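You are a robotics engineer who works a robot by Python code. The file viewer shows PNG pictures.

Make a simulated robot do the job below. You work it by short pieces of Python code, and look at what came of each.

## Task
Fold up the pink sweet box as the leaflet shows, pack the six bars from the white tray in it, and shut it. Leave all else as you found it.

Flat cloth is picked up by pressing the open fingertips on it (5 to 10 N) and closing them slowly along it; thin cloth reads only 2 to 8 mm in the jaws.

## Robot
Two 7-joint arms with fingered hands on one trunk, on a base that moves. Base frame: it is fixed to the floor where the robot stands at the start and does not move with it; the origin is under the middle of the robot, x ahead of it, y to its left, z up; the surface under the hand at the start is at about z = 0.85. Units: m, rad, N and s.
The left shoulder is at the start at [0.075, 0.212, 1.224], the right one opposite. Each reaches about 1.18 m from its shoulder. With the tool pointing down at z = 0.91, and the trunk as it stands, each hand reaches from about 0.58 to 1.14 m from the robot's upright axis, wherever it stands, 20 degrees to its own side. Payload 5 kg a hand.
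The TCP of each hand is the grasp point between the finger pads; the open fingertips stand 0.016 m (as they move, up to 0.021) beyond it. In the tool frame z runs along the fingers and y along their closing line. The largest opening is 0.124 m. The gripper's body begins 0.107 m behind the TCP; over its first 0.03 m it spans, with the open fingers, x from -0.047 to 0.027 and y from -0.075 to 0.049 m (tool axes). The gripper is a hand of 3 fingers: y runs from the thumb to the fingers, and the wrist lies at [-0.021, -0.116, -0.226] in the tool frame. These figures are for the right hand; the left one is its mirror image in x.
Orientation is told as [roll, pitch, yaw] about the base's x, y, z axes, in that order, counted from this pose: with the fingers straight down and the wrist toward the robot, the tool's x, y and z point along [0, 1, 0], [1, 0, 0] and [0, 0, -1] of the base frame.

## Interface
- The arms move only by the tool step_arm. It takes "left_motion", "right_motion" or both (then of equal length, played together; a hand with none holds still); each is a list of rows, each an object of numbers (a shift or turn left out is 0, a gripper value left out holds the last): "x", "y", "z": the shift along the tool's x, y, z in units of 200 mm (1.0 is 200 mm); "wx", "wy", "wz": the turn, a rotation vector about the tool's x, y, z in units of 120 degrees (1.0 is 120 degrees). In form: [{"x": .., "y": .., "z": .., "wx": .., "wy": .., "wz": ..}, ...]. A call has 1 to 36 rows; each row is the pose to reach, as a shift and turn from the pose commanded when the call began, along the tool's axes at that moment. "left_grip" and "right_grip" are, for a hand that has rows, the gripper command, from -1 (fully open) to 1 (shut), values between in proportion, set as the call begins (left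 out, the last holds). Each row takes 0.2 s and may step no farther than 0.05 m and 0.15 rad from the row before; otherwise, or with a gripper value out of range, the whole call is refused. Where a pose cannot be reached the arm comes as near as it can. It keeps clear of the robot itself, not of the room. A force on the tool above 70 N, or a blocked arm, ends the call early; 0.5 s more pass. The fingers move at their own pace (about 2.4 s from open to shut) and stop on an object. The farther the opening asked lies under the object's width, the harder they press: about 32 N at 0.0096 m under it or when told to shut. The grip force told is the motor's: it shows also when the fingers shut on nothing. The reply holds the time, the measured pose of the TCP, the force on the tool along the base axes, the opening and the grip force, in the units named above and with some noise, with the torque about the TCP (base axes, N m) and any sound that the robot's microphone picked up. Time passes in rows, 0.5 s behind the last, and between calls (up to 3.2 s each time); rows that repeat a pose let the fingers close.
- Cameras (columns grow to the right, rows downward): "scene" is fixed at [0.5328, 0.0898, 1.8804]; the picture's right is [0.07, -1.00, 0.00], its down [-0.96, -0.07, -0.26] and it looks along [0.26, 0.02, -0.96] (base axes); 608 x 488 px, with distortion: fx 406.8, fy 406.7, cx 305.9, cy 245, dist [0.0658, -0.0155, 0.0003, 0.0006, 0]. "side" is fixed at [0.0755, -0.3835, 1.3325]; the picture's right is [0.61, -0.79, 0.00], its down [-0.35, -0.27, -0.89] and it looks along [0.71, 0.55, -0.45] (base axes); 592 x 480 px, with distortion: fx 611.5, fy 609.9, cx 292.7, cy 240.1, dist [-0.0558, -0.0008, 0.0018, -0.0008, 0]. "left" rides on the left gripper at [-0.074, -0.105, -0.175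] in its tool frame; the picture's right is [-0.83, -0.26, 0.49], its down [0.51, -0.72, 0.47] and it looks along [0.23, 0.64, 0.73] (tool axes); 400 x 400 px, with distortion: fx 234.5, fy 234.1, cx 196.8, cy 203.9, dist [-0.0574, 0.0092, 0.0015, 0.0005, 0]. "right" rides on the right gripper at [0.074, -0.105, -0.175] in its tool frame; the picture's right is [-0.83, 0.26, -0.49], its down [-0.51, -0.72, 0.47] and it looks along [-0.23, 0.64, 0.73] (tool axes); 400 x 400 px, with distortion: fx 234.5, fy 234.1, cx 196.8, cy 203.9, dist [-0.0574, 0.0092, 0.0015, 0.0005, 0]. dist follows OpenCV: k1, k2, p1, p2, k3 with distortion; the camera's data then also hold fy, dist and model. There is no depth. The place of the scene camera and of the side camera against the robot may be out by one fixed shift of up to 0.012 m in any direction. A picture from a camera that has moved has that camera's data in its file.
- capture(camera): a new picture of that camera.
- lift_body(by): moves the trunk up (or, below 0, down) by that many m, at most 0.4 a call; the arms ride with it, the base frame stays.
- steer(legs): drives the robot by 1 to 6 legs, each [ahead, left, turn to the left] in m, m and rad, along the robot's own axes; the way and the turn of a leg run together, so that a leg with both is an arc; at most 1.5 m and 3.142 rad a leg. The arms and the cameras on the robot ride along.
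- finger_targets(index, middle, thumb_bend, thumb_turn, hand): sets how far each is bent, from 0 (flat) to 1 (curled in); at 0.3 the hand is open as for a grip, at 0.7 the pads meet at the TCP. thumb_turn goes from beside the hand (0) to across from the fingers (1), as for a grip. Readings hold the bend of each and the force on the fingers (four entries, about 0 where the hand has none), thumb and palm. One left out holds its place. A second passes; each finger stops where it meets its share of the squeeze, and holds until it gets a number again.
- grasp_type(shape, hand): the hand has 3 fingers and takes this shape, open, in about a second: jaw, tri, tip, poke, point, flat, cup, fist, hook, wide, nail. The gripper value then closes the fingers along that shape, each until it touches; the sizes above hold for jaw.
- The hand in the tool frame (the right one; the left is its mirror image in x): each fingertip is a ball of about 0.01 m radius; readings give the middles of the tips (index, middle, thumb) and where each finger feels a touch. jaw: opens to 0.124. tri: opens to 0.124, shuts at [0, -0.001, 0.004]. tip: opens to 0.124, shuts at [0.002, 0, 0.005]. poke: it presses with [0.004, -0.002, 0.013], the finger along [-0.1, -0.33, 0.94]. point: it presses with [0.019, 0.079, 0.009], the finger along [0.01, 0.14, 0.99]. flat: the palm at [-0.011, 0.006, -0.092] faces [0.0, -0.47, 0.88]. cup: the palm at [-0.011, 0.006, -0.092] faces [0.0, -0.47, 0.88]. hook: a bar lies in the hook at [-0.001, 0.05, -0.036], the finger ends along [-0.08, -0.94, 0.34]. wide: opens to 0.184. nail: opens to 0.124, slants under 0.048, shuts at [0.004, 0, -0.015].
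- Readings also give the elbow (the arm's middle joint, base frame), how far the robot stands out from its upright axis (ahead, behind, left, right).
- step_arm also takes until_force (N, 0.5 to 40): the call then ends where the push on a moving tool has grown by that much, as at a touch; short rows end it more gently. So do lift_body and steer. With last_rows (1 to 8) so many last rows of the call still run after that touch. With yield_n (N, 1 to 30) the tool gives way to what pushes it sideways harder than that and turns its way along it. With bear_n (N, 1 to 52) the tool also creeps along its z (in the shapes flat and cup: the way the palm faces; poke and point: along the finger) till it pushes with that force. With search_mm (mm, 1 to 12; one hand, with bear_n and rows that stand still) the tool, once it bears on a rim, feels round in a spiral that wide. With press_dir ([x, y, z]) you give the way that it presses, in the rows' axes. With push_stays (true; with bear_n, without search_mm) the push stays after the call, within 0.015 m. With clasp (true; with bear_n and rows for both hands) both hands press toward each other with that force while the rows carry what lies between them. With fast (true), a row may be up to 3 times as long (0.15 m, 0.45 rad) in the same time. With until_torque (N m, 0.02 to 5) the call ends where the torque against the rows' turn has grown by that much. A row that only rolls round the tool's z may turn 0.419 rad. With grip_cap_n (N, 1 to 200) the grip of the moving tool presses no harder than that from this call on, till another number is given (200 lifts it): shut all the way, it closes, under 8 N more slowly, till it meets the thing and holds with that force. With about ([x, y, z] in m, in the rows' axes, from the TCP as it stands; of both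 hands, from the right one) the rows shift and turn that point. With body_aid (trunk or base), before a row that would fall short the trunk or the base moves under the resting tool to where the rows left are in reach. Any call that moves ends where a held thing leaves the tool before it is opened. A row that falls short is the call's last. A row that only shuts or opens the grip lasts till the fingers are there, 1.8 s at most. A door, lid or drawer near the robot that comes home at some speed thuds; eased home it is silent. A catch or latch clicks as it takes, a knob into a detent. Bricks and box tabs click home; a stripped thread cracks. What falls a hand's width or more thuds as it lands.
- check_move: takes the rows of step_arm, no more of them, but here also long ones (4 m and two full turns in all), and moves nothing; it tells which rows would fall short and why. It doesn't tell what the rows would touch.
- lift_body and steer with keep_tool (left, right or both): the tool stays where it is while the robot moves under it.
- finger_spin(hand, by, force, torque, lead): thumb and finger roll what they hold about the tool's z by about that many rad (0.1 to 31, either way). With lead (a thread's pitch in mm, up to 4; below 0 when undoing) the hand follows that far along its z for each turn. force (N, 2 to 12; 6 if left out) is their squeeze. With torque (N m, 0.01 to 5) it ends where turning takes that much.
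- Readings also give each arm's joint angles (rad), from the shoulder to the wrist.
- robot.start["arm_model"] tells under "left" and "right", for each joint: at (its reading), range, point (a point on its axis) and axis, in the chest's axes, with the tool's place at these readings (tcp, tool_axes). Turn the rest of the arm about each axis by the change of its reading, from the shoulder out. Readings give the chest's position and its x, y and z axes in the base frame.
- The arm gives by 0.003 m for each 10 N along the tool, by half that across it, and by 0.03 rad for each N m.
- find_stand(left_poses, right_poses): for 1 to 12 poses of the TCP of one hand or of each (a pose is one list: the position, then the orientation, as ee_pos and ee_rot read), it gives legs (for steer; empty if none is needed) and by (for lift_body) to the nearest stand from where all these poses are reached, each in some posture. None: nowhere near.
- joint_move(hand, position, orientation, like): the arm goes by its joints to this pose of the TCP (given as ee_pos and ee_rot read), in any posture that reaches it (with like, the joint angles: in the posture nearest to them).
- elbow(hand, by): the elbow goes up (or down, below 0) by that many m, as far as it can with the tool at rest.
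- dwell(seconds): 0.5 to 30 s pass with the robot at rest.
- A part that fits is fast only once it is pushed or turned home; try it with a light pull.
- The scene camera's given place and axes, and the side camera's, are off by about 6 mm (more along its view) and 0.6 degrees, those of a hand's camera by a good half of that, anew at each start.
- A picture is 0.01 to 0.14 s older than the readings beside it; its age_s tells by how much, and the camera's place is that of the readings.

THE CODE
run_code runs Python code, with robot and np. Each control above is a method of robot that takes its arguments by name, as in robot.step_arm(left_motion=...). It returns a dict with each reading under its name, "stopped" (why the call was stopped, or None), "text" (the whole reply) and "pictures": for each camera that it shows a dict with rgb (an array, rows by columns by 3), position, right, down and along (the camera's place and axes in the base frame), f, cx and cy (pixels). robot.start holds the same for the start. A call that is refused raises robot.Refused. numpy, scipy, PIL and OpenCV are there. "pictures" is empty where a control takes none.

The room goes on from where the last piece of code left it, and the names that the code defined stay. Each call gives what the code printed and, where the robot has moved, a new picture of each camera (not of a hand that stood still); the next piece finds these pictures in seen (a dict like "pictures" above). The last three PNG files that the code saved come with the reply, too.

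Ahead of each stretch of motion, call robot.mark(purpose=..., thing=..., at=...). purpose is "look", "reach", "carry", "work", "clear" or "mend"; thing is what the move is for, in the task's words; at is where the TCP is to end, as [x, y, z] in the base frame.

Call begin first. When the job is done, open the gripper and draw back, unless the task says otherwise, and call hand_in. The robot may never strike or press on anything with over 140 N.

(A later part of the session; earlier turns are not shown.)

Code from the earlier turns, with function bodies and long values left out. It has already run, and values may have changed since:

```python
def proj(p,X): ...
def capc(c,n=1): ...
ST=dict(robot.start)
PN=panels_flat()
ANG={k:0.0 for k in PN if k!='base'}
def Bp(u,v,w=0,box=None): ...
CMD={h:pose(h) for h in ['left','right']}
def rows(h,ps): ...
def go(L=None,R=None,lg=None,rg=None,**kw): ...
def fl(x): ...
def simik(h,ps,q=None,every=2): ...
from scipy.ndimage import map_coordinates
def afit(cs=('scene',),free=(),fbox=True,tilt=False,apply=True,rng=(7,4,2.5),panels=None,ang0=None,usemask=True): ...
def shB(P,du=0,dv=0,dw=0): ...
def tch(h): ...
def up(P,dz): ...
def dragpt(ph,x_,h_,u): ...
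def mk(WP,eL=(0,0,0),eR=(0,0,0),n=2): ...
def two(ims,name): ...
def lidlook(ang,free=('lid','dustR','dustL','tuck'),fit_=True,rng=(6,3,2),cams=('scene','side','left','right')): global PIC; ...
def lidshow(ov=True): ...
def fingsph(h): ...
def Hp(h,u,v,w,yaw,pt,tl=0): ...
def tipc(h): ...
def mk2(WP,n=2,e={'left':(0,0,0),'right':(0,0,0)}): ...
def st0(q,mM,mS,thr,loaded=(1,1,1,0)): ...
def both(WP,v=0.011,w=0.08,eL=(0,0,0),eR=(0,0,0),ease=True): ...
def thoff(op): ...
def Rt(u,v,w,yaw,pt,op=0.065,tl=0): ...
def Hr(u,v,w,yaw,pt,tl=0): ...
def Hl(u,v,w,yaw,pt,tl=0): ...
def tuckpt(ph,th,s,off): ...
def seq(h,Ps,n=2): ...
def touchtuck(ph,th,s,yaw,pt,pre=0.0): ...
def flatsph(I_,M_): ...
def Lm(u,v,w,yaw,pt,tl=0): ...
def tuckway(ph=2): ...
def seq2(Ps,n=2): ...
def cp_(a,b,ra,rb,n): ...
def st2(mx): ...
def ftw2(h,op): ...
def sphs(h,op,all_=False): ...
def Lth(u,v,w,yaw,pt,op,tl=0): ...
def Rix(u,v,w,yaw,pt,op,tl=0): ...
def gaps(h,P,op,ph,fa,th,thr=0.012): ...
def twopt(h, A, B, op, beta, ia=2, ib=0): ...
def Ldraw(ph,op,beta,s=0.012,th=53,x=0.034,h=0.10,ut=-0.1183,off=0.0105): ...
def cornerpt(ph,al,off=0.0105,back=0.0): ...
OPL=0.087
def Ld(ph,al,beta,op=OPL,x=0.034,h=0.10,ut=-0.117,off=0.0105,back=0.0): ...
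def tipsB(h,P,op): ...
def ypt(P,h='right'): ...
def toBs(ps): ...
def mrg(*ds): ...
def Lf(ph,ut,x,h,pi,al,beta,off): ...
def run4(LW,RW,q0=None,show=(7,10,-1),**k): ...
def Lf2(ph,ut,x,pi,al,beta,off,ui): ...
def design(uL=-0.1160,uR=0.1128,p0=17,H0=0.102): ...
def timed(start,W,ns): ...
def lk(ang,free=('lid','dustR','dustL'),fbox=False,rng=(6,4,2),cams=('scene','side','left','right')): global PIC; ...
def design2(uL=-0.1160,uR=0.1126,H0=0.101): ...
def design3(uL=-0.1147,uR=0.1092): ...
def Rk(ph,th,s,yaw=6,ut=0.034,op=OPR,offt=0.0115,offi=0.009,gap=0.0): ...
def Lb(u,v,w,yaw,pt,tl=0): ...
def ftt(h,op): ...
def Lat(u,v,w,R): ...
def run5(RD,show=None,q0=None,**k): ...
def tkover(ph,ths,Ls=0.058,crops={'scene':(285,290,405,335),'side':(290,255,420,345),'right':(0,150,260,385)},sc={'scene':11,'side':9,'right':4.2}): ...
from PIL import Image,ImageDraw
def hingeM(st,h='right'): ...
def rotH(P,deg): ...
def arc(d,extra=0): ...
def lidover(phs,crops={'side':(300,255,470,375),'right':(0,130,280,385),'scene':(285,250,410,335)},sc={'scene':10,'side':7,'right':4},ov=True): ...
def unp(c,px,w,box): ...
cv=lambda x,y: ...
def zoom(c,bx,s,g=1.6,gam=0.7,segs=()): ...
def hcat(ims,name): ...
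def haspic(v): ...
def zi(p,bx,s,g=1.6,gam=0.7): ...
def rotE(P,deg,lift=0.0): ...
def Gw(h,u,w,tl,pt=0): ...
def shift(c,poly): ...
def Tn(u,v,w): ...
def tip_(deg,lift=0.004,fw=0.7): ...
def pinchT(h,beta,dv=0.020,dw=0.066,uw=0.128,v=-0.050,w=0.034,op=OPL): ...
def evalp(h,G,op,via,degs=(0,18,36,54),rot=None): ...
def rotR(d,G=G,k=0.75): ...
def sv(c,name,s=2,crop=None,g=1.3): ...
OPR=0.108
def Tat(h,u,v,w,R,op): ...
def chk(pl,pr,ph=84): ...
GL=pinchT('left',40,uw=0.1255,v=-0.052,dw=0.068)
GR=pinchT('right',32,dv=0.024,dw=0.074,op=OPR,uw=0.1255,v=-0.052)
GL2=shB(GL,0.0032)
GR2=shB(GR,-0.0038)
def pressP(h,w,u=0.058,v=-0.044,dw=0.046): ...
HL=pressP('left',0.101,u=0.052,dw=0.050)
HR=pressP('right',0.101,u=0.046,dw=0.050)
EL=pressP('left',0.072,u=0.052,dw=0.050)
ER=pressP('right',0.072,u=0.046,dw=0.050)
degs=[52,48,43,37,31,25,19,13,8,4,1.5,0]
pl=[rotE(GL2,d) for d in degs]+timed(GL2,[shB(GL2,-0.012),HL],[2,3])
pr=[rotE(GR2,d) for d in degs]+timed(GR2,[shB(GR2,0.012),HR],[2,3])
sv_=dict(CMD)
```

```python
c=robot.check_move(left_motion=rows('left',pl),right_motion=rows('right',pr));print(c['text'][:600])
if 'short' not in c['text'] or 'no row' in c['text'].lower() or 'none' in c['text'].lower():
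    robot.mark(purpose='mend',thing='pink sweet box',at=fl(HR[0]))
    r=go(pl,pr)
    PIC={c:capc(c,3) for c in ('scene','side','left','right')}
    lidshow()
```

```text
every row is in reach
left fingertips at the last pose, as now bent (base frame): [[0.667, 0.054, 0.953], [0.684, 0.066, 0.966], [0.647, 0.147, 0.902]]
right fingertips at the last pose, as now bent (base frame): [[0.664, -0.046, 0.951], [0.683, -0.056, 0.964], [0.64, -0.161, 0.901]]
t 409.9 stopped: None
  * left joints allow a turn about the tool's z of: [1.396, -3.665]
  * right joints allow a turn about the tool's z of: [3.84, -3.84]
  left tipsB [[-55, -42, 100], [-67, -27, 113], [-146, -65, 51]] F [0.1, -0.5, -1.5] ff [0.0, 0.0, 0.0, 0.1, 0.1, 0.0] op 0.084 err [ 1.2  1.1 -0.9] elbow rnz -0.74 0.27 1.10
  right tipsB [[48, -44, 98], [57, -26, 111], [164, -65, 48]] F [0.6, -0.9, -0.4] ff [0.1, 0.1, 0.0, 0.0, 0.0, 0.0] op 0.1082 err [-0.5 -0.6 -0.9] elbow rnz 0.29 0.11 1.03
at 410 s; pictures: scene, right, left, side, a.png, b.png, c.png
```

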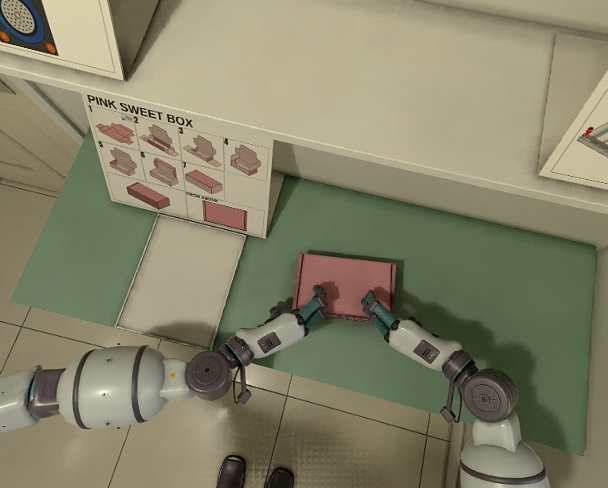

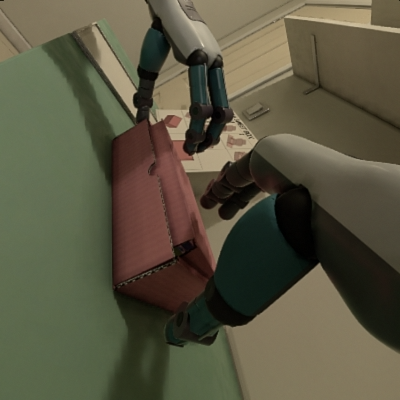

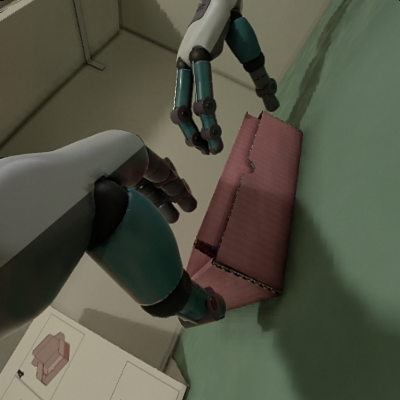

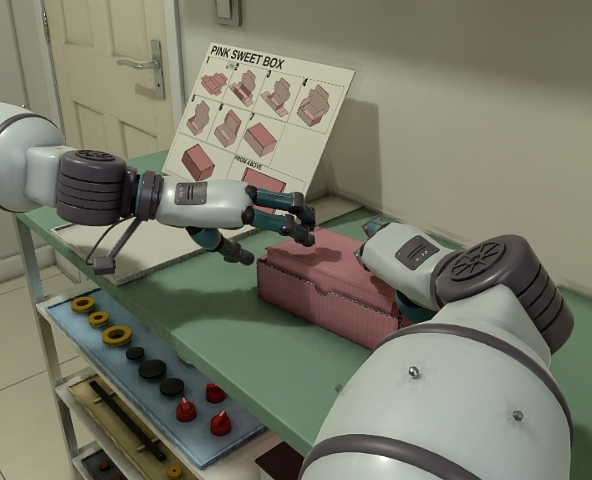

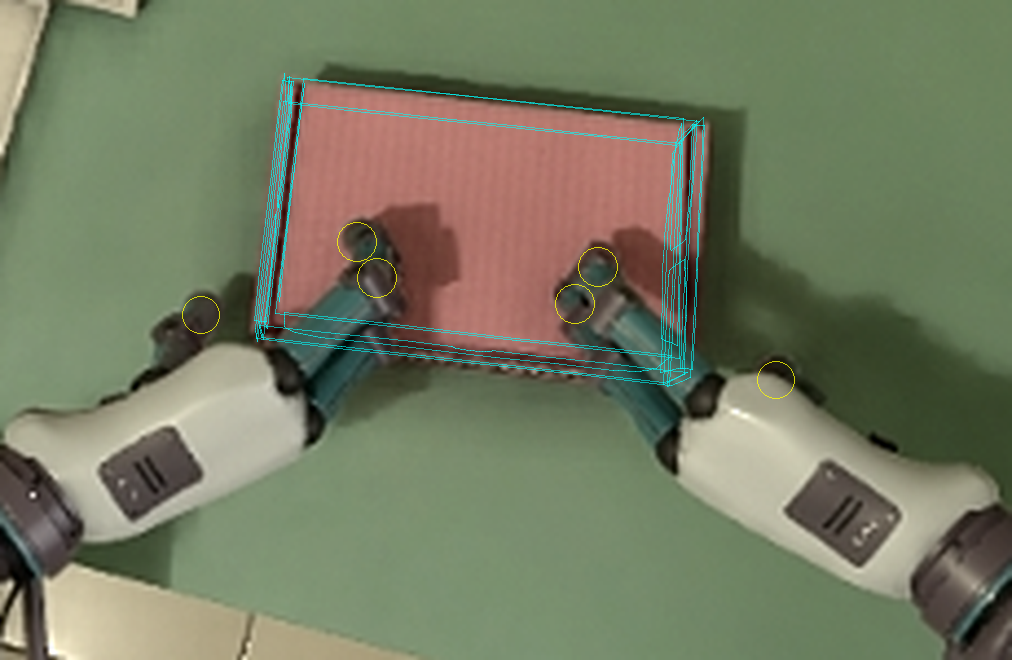

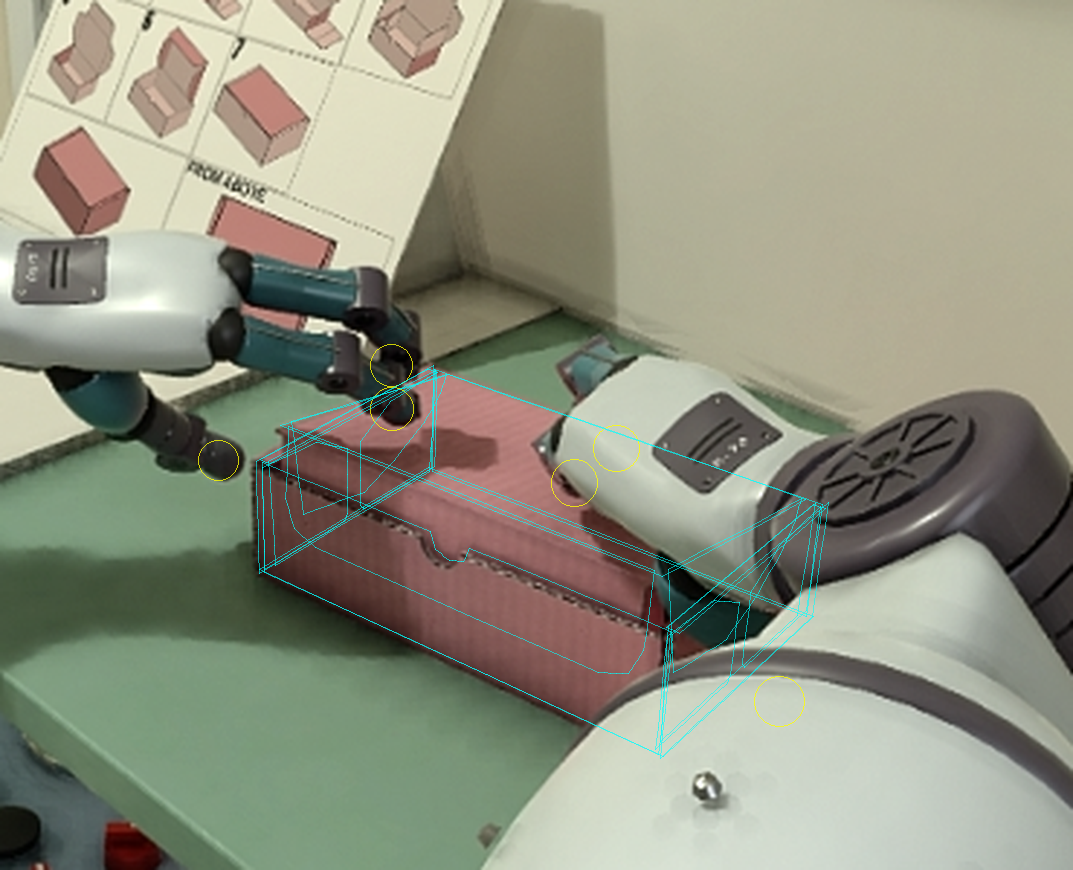

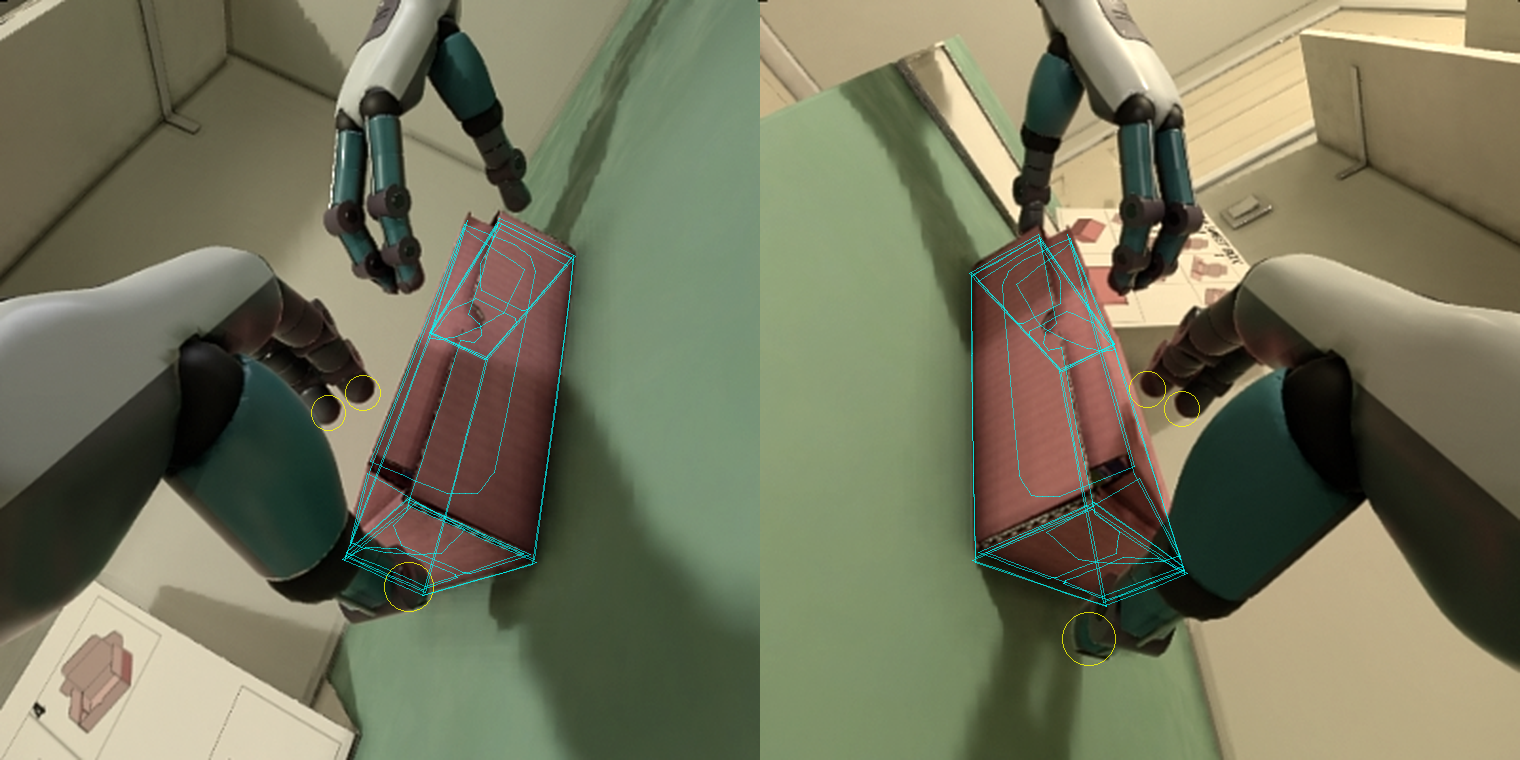

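```python
EL=up(HL,-0.031);ER=up(HR,-0.029)
fr=[0.13,0.27,0.41,0.54,0.66,0.76,0.85,0.93,1.0]
pl=[up(HL,-0.031*f) for f in fr];pr=[up(HR,-0.029*f) for f in fr]
robot.mark(purpose='work',thing='lid of the pink sweet box',at=fl(ER[0]))
r=go(pl,pr,until_force=8)
print(tch('left'),tch('right'))
PIC={c:capc(c,3) for c in ('scene','side','left','right')}
ANG['lid']=90;ANG['tuck']=90
lidshow(False)
```

```text
t 412.1 stopped: None
  * left_touch: [[-0.0132, 0.049, 0.0109], -, -]
  * right_touch: [[0.0128, 0.0606, 0.0108], -, -]
  * left joints allow a turn about the tool's z of: [1.396, -3.665]
  * right joints allow a turn about the tool's z of: [4.014, -3.84]
  left tipsB [[-54, -43, 71], [-67, -27, 83], [-146, -65, 21]] F [0.4, -1.2, 1.5] ff [1.1, 0.0, 0.0, 0.1, 0.0, 0.0] op 0.0859 err [1.3 0.7 0.6] elbow rnz -0.74 0.27 1.09
  right tipsB [[45, -45, 70], [55, -26, 82], [162, -66, 19]] F [-0.1, -0.1, 1.3] ff [1.7, 0.0, 0.0, 0.0, 0.0, 0.0] op 0.1072 err [-1.1  1.4 -0.8] elbow rnz 0.28 0.10 1.01
[[-53.1, -42.6, 62.1], None, None] [[44.5, -44.7, 62.7], None, None]
at 412 s; pictures: scene, right, left, side, a.png, b.png, c.png
```

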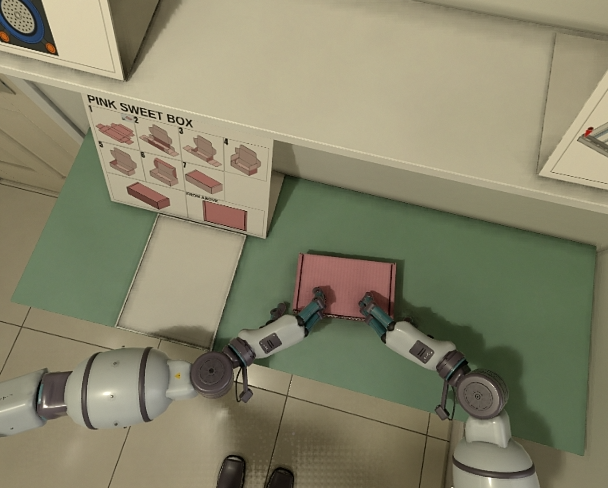

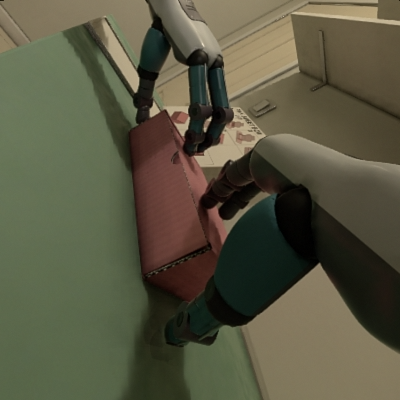

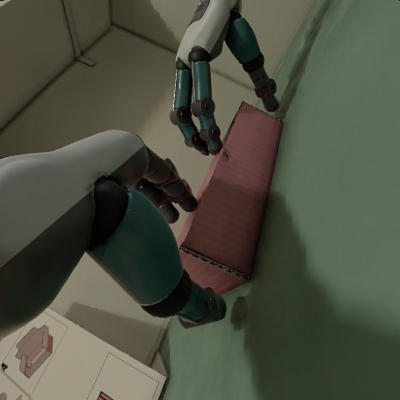

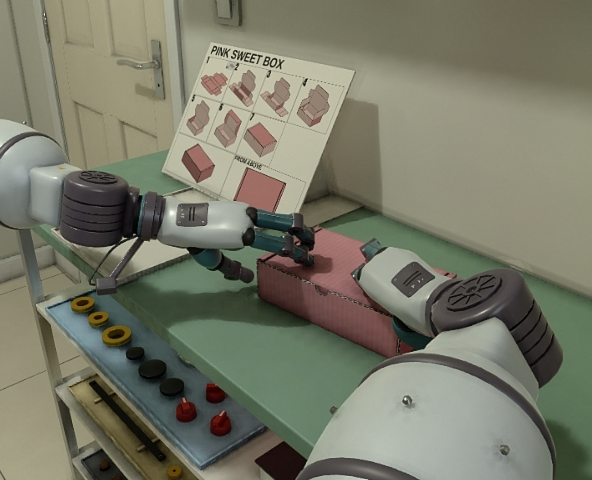

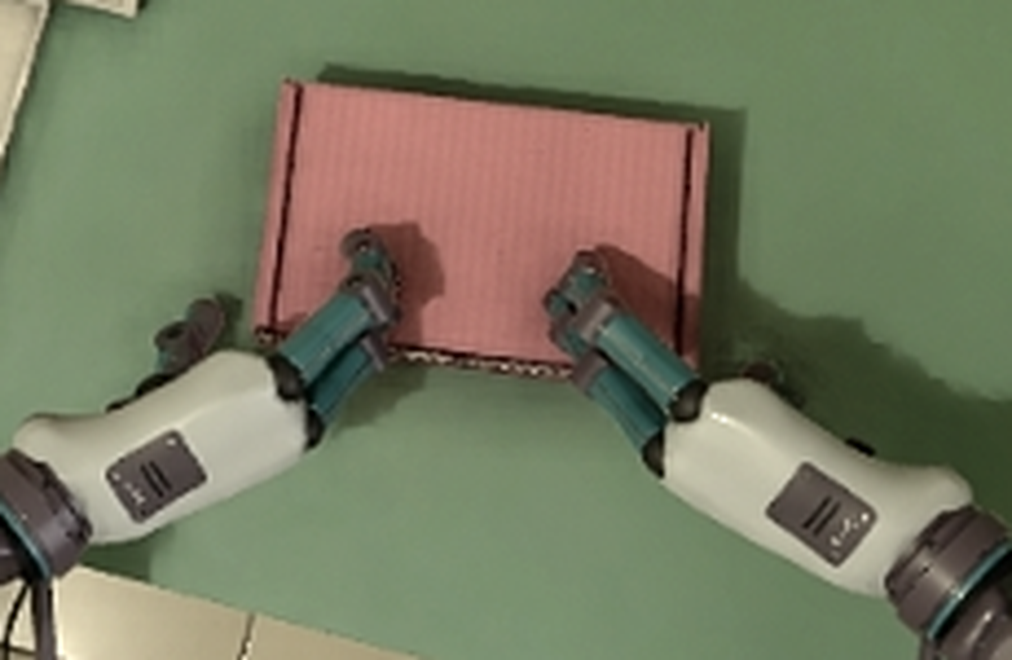

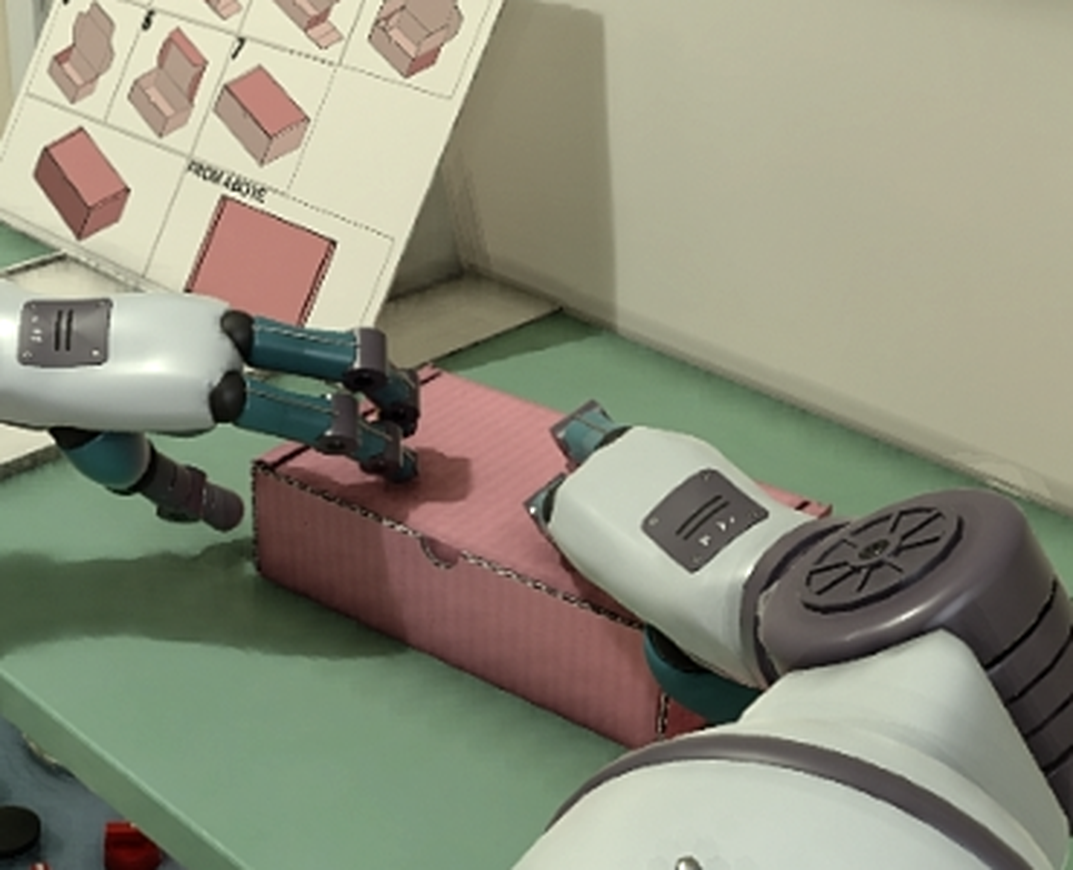

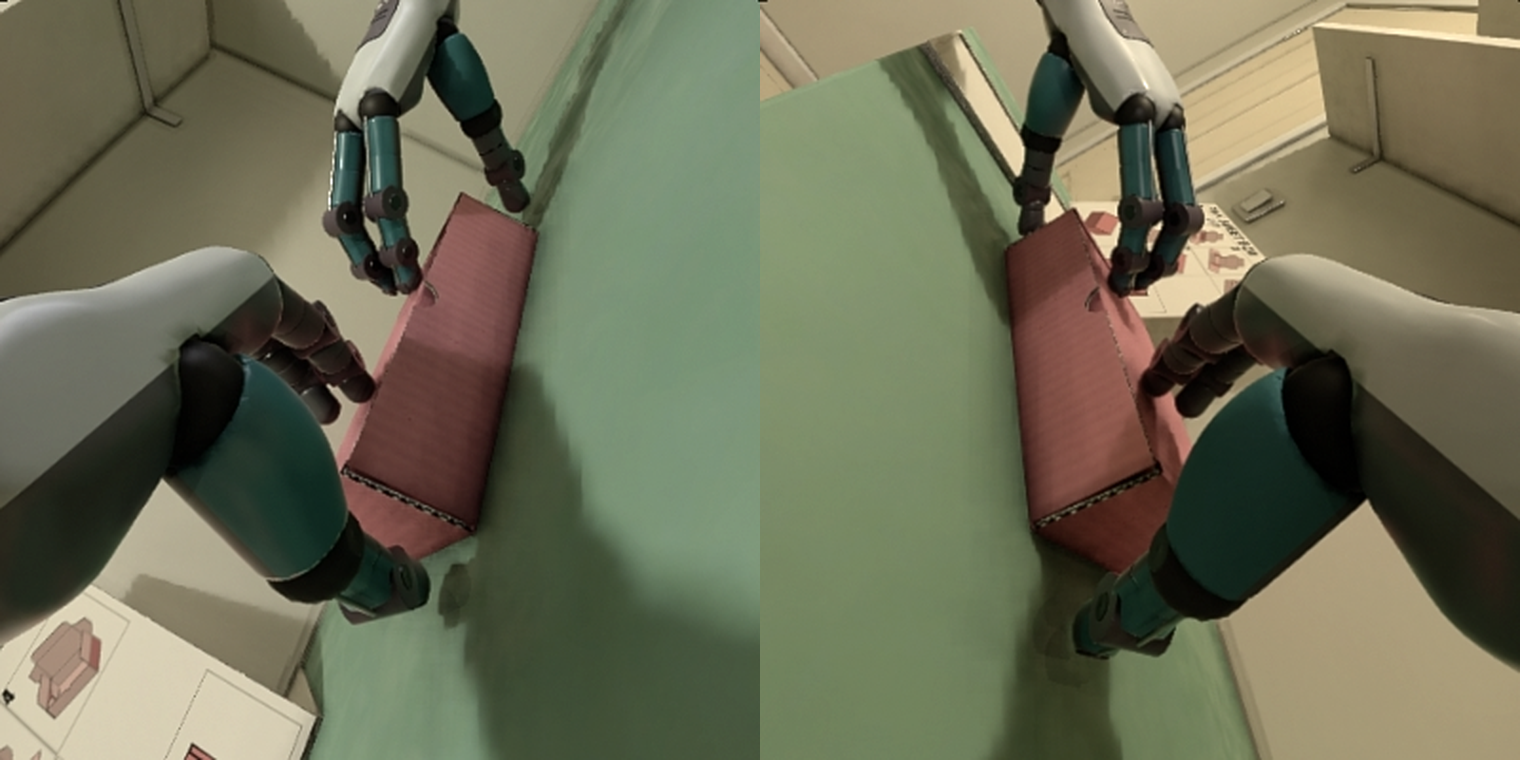

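```python
PIC={c:capc(c,6) for c in ('scene','side','left','right')}
def crop(c,bx,s,g=1.4): 
    im=Image.fromarray(np.clip(PIC[c]['rgb'].astype(float)*g,0,255).astype(np.uint8)).crop(bx);return im.resize((int(im.width*s),int(im.height*s)),Image.BICUBIC)
a=crop('scene',(285,245,325,325),11,1.15);b=crop('scene',(370,250,410,330),11,1.15)
im=Image.new('RGB',(a.width*2,a.height));im.paste(a,(0,0));im.paste(b,(a.width,0));im.save('a.png')
a=crop('left',(165,220,265,305),8,1.7);b=crop('right',(135,220,235,305),8,1.5)
im=Image.new('RGB',(a.width*2,a.height));im.paste(a,(0,0));im.paste(b,(a.width,0));im.save('b.png')
a=crop('left',(225,90,295,150),11,1.7);b=crop('right',(120,95,190,155),11,1.5)
im=Image.new('RGB',(a.width*2,a.height));im.paste(a,(0,0));im.paste(b,(a.width,0));im.save('c.png')
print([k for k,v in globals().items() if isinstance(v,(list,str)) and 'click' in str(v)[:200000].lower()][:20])
print({k:np.round(np.array(PN[k][2]),4).tolist() for k in PN if k in('innerR','spineR','sideR','tuck')})
```

```text
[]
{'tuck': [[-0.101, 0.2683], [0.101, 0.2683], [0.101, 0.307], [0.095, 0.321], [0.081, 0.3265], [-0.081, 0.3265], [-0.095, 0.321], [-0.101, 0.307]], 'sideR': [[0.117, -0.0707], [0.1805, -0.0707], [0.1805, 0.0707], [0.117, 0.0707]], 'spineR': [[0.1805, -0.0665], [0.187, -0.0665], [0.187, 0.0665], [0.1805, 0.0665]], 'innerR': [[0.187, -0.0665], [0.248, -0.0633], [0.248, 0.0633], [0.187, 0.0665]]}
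at 412 s; pictures: a.png, b.png, c.png
```

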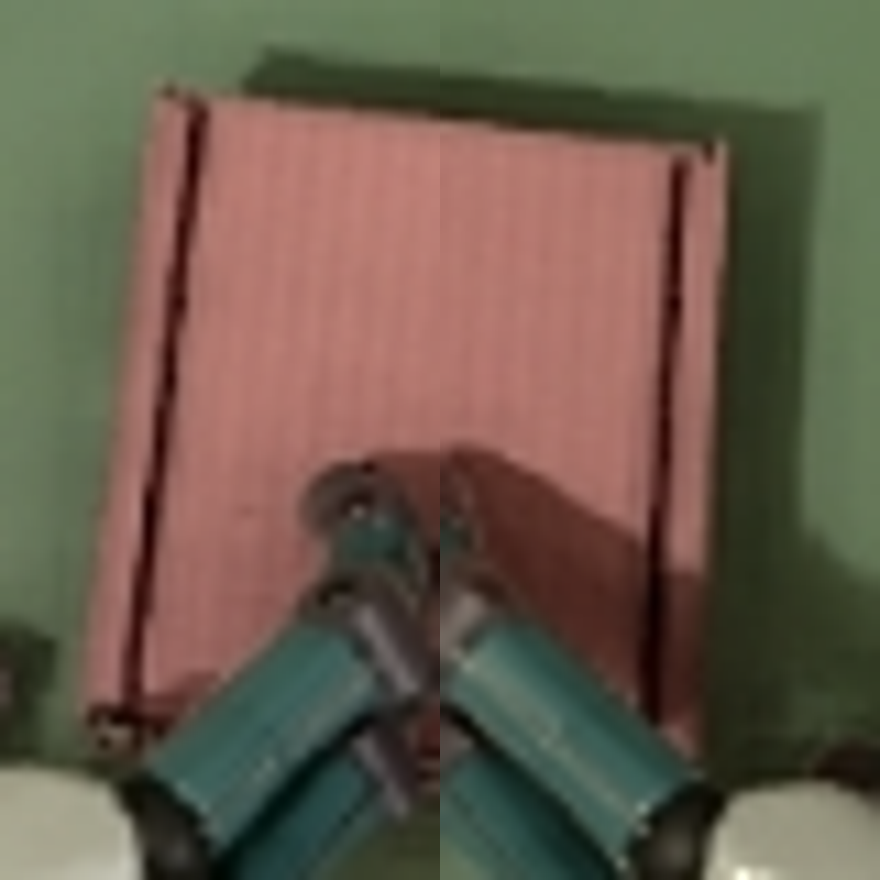

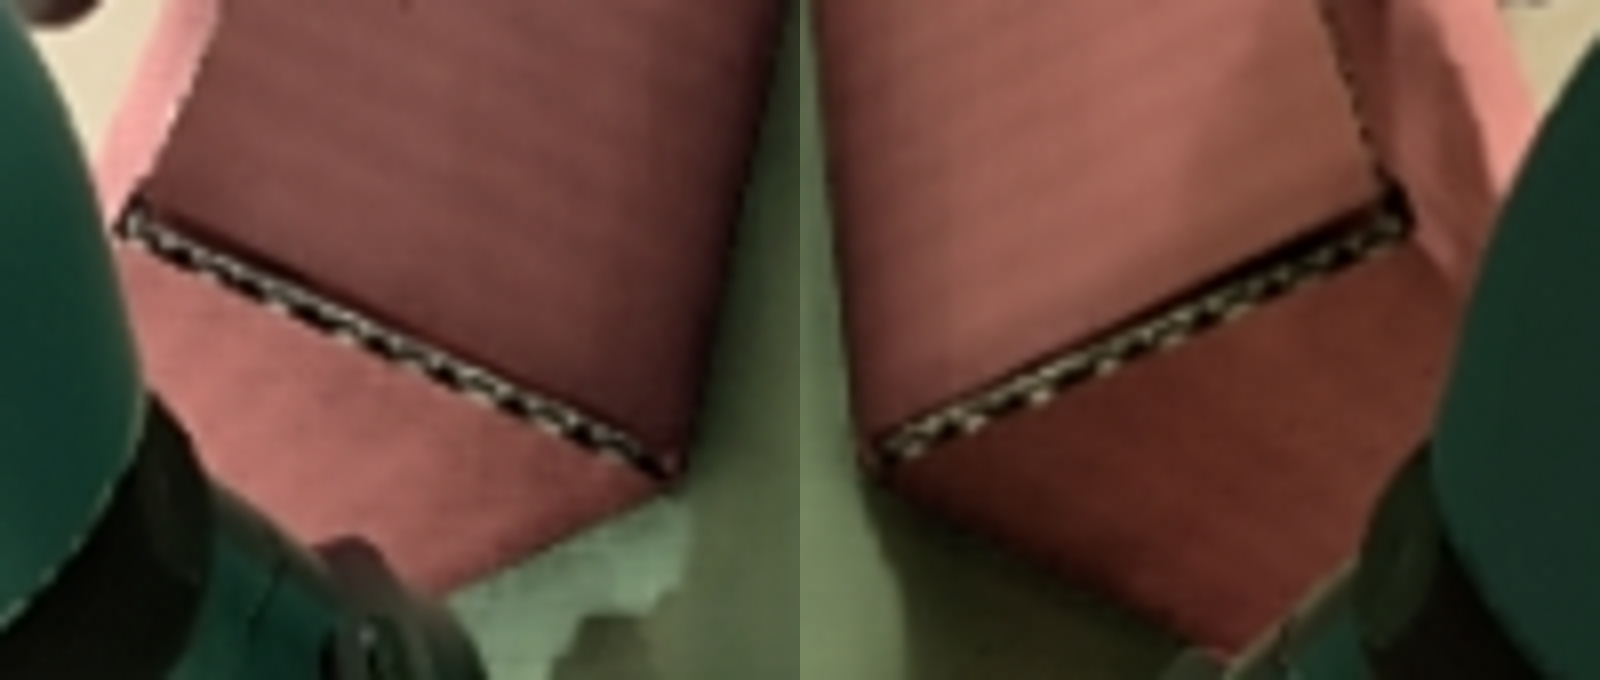

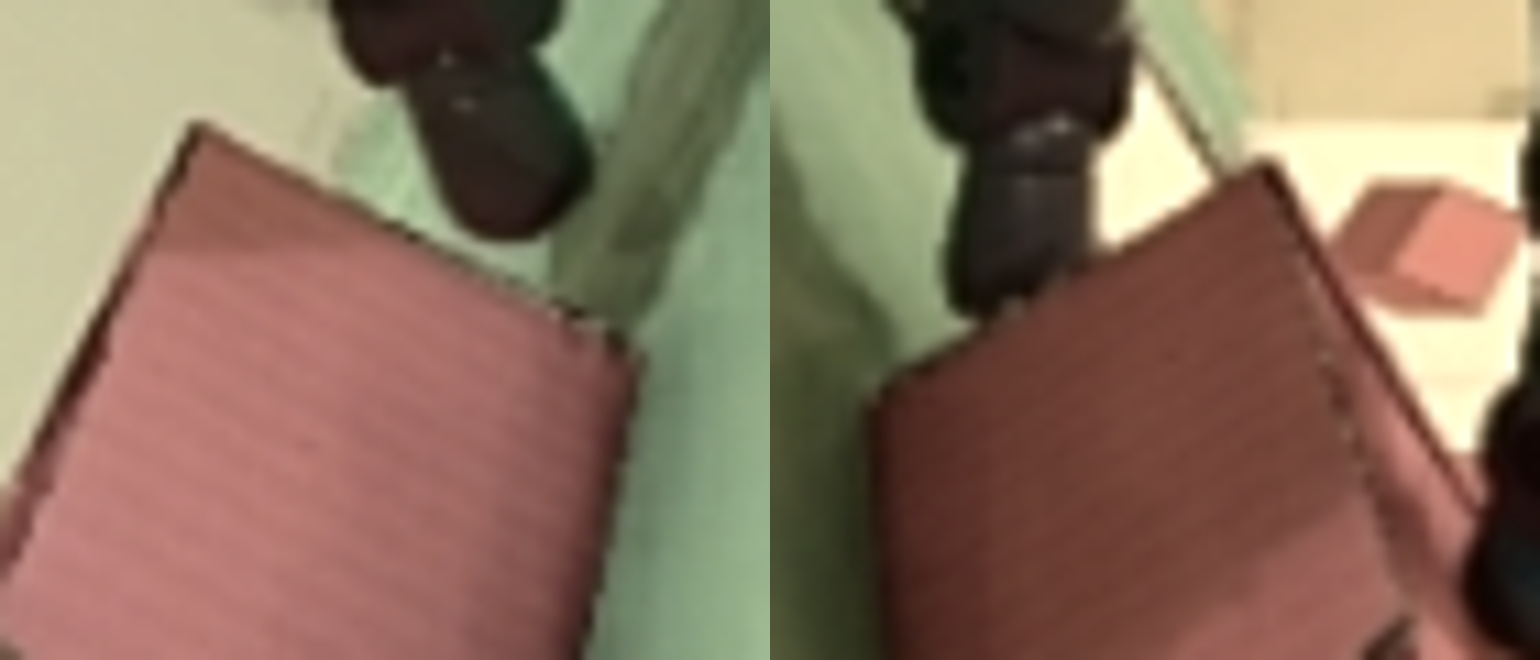

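```python
cl,cr=CMD['left'],CMD['right']
FL=shB(cl,-0.05,-0.05,0.15);FR=shB(cr,0.02,-0.04,0.15)
ML=shB(cl,-0.004,-0.002,0.035);MR=shB(cr,0.003,-0.002,0.035)
pl=timed(cl,[up(cl,0.003),ML],[1,2]);pr=timed(cr,[up(cr,0.003),MR],[1,2])
robot.mark(purpose='clear',thing='pink sweet box',at=fl(MR[0]))
r=go(pl,pr)
PIC={c:capc(c,4) for c in ('scene','side','left','right')}
lidshow(False)
```

```text
t 413.3 stopped: None
  * left joints allow a turn about the tool's z of: [1.396, -3.84]
  * right joints allow a turn about the tool's z of: [3.84, -3.84]
  left tipsB [[-57, -45, 106], [-70, -29, 118], [-150, -67, 56]] F [-0.4, -0.4, 0.1] ff [0.0, 0.0, 0.0, 0.1, 0.0, 0.1] op 0.0842 err [1.4 0.3 0.6] elbow rnz -0.75 0.28 1.10
  right tipsB [[49, -45, 105], [59, -27, 117], [166, -67, 54]] F [-1.5, 0.3, -0.1] ff [0.0, 0.0, 0.0, 0.0, 0.1, 0.0] op 0.1084 err [ 0.2  0.2 -0.7] elbow rnz 0.29 0.11 1.03
at 413 s; pictures: scene, right, left, side, a.png, b.png, c.png
```

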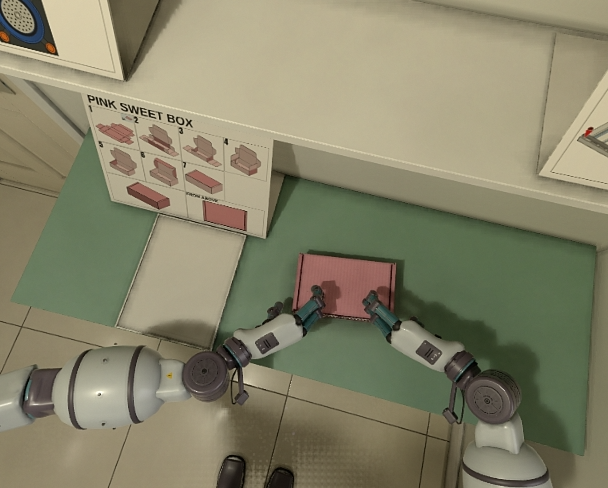

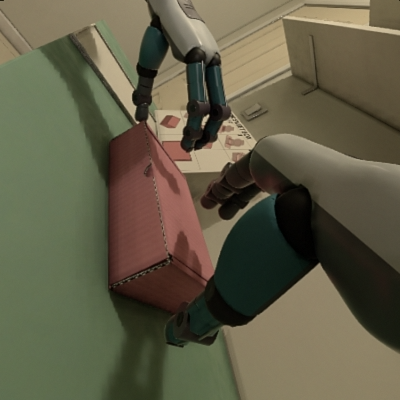

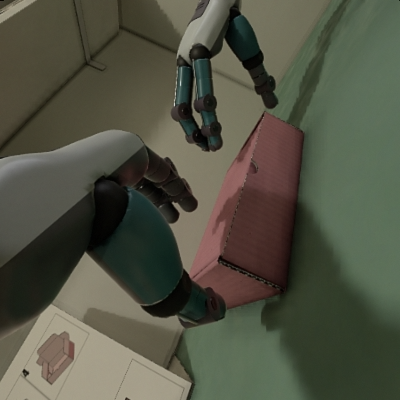

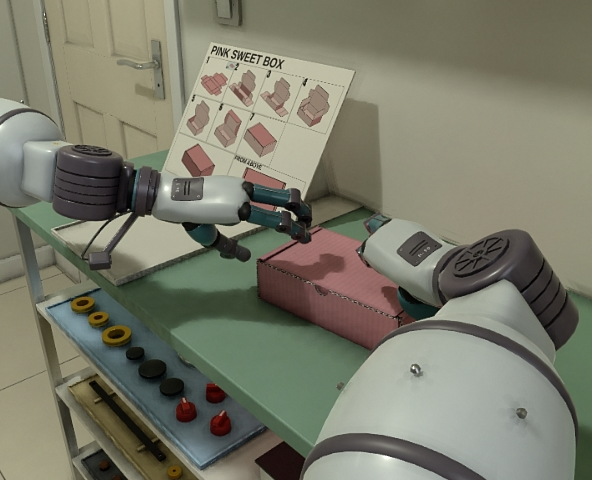

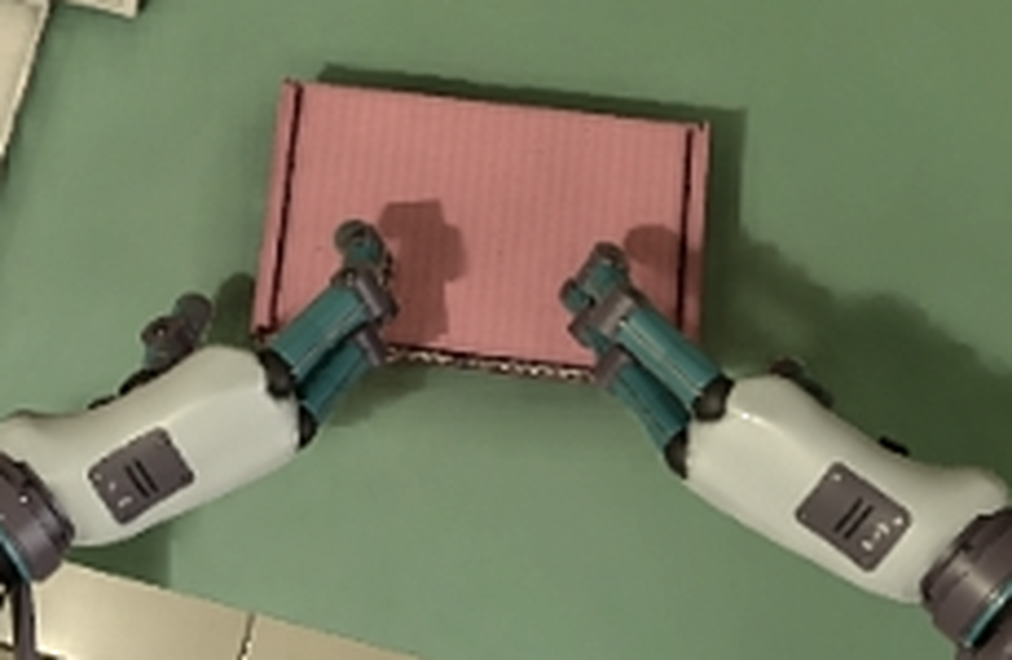

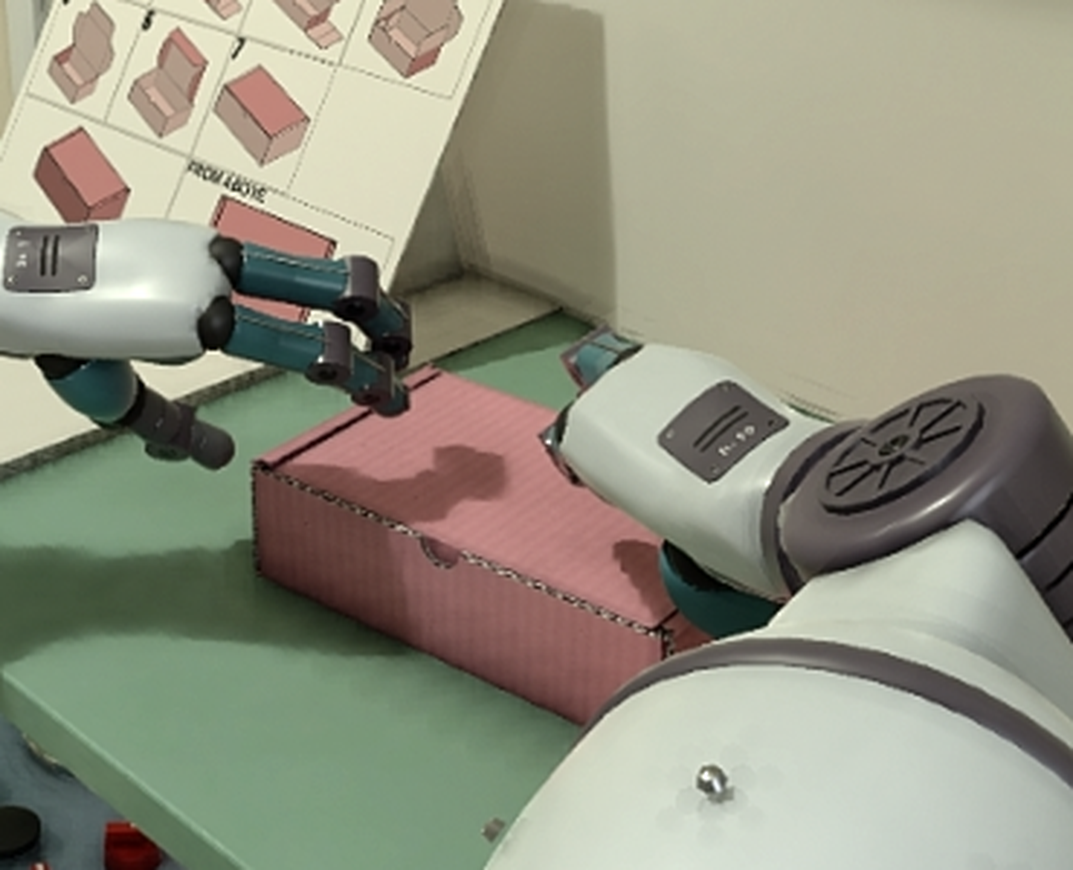

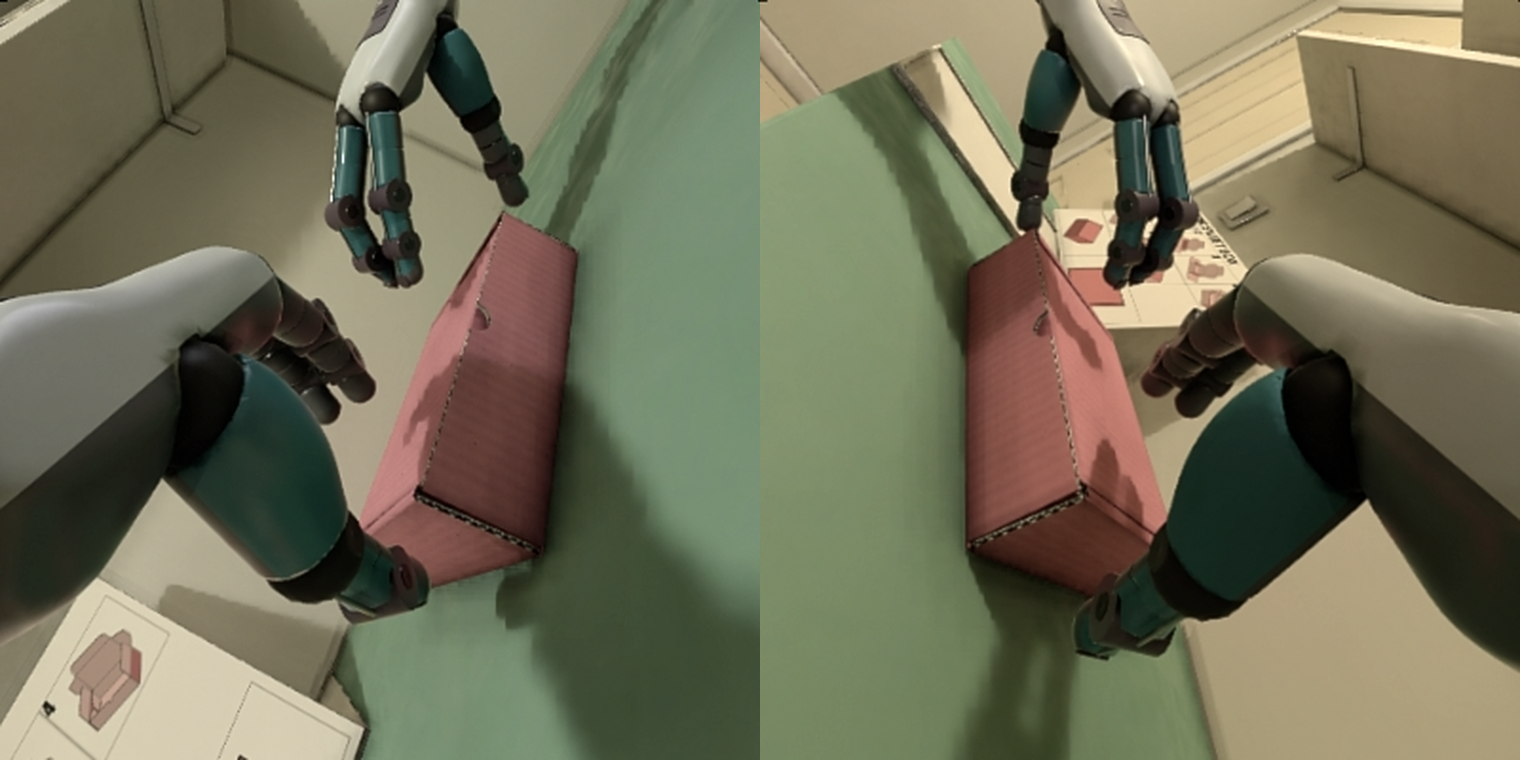

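```python
PIC={c:capc(c,8) for c in ('scene','side','left','right')}
a=crop('left',(185,225,265,305),9.5,1.6);b=crop('right',(135,225,215,305),9.5,1.45)
im=Image.new('RGB',(a.width*2,a.height));im.paste(a,(0,0));im.paste(b,(a.width,0));im.save('a.png')
a=crop('side',(250,220,330,280),10,1.4);b=crop('side',(370,280,450,340),10,1.4)
im=Image.new('RGB',(a.width*2,a.height));im.paste(a,(0,0));im.paste(b,(a.width,0));im.save('b.png')
# brightness across the two wall tops in the scene picture
afit(('scene','side','left','right'),free=('lid',),rng=(4,2.5,2),usemask=False)
G_=PIC['scene']['rgb'][:,:,0].astype(float)
for s in(-1,1):
    us=s*np.arange(0.094,0.126,0.002)
    prof=np.mean([map_coordinates(G_,proj(PIC['scene'],np.array([Bp(u,v,0.0645) for u in us])).T[::-1],order=1) for v in np.arange(0.02,0.058,0.002)],0)
    print(s,np.round(prof).astype(int))
```

```text
box r -0.1124 n 0.6978 yaw 7.4 [0.8523] {'lid': 631.1} n 476 med res 1.24 {'le.lid': 1, 'ri.lid': 1}
-1 [156 154 153 150 143 126  76  70 120 139 134 121 102  90  86  85]
1 [152 151 152 151 145 137 100  59  94 136 140 135  99  51  40  40]
at 413 s; pictures: a.png, b.png
```

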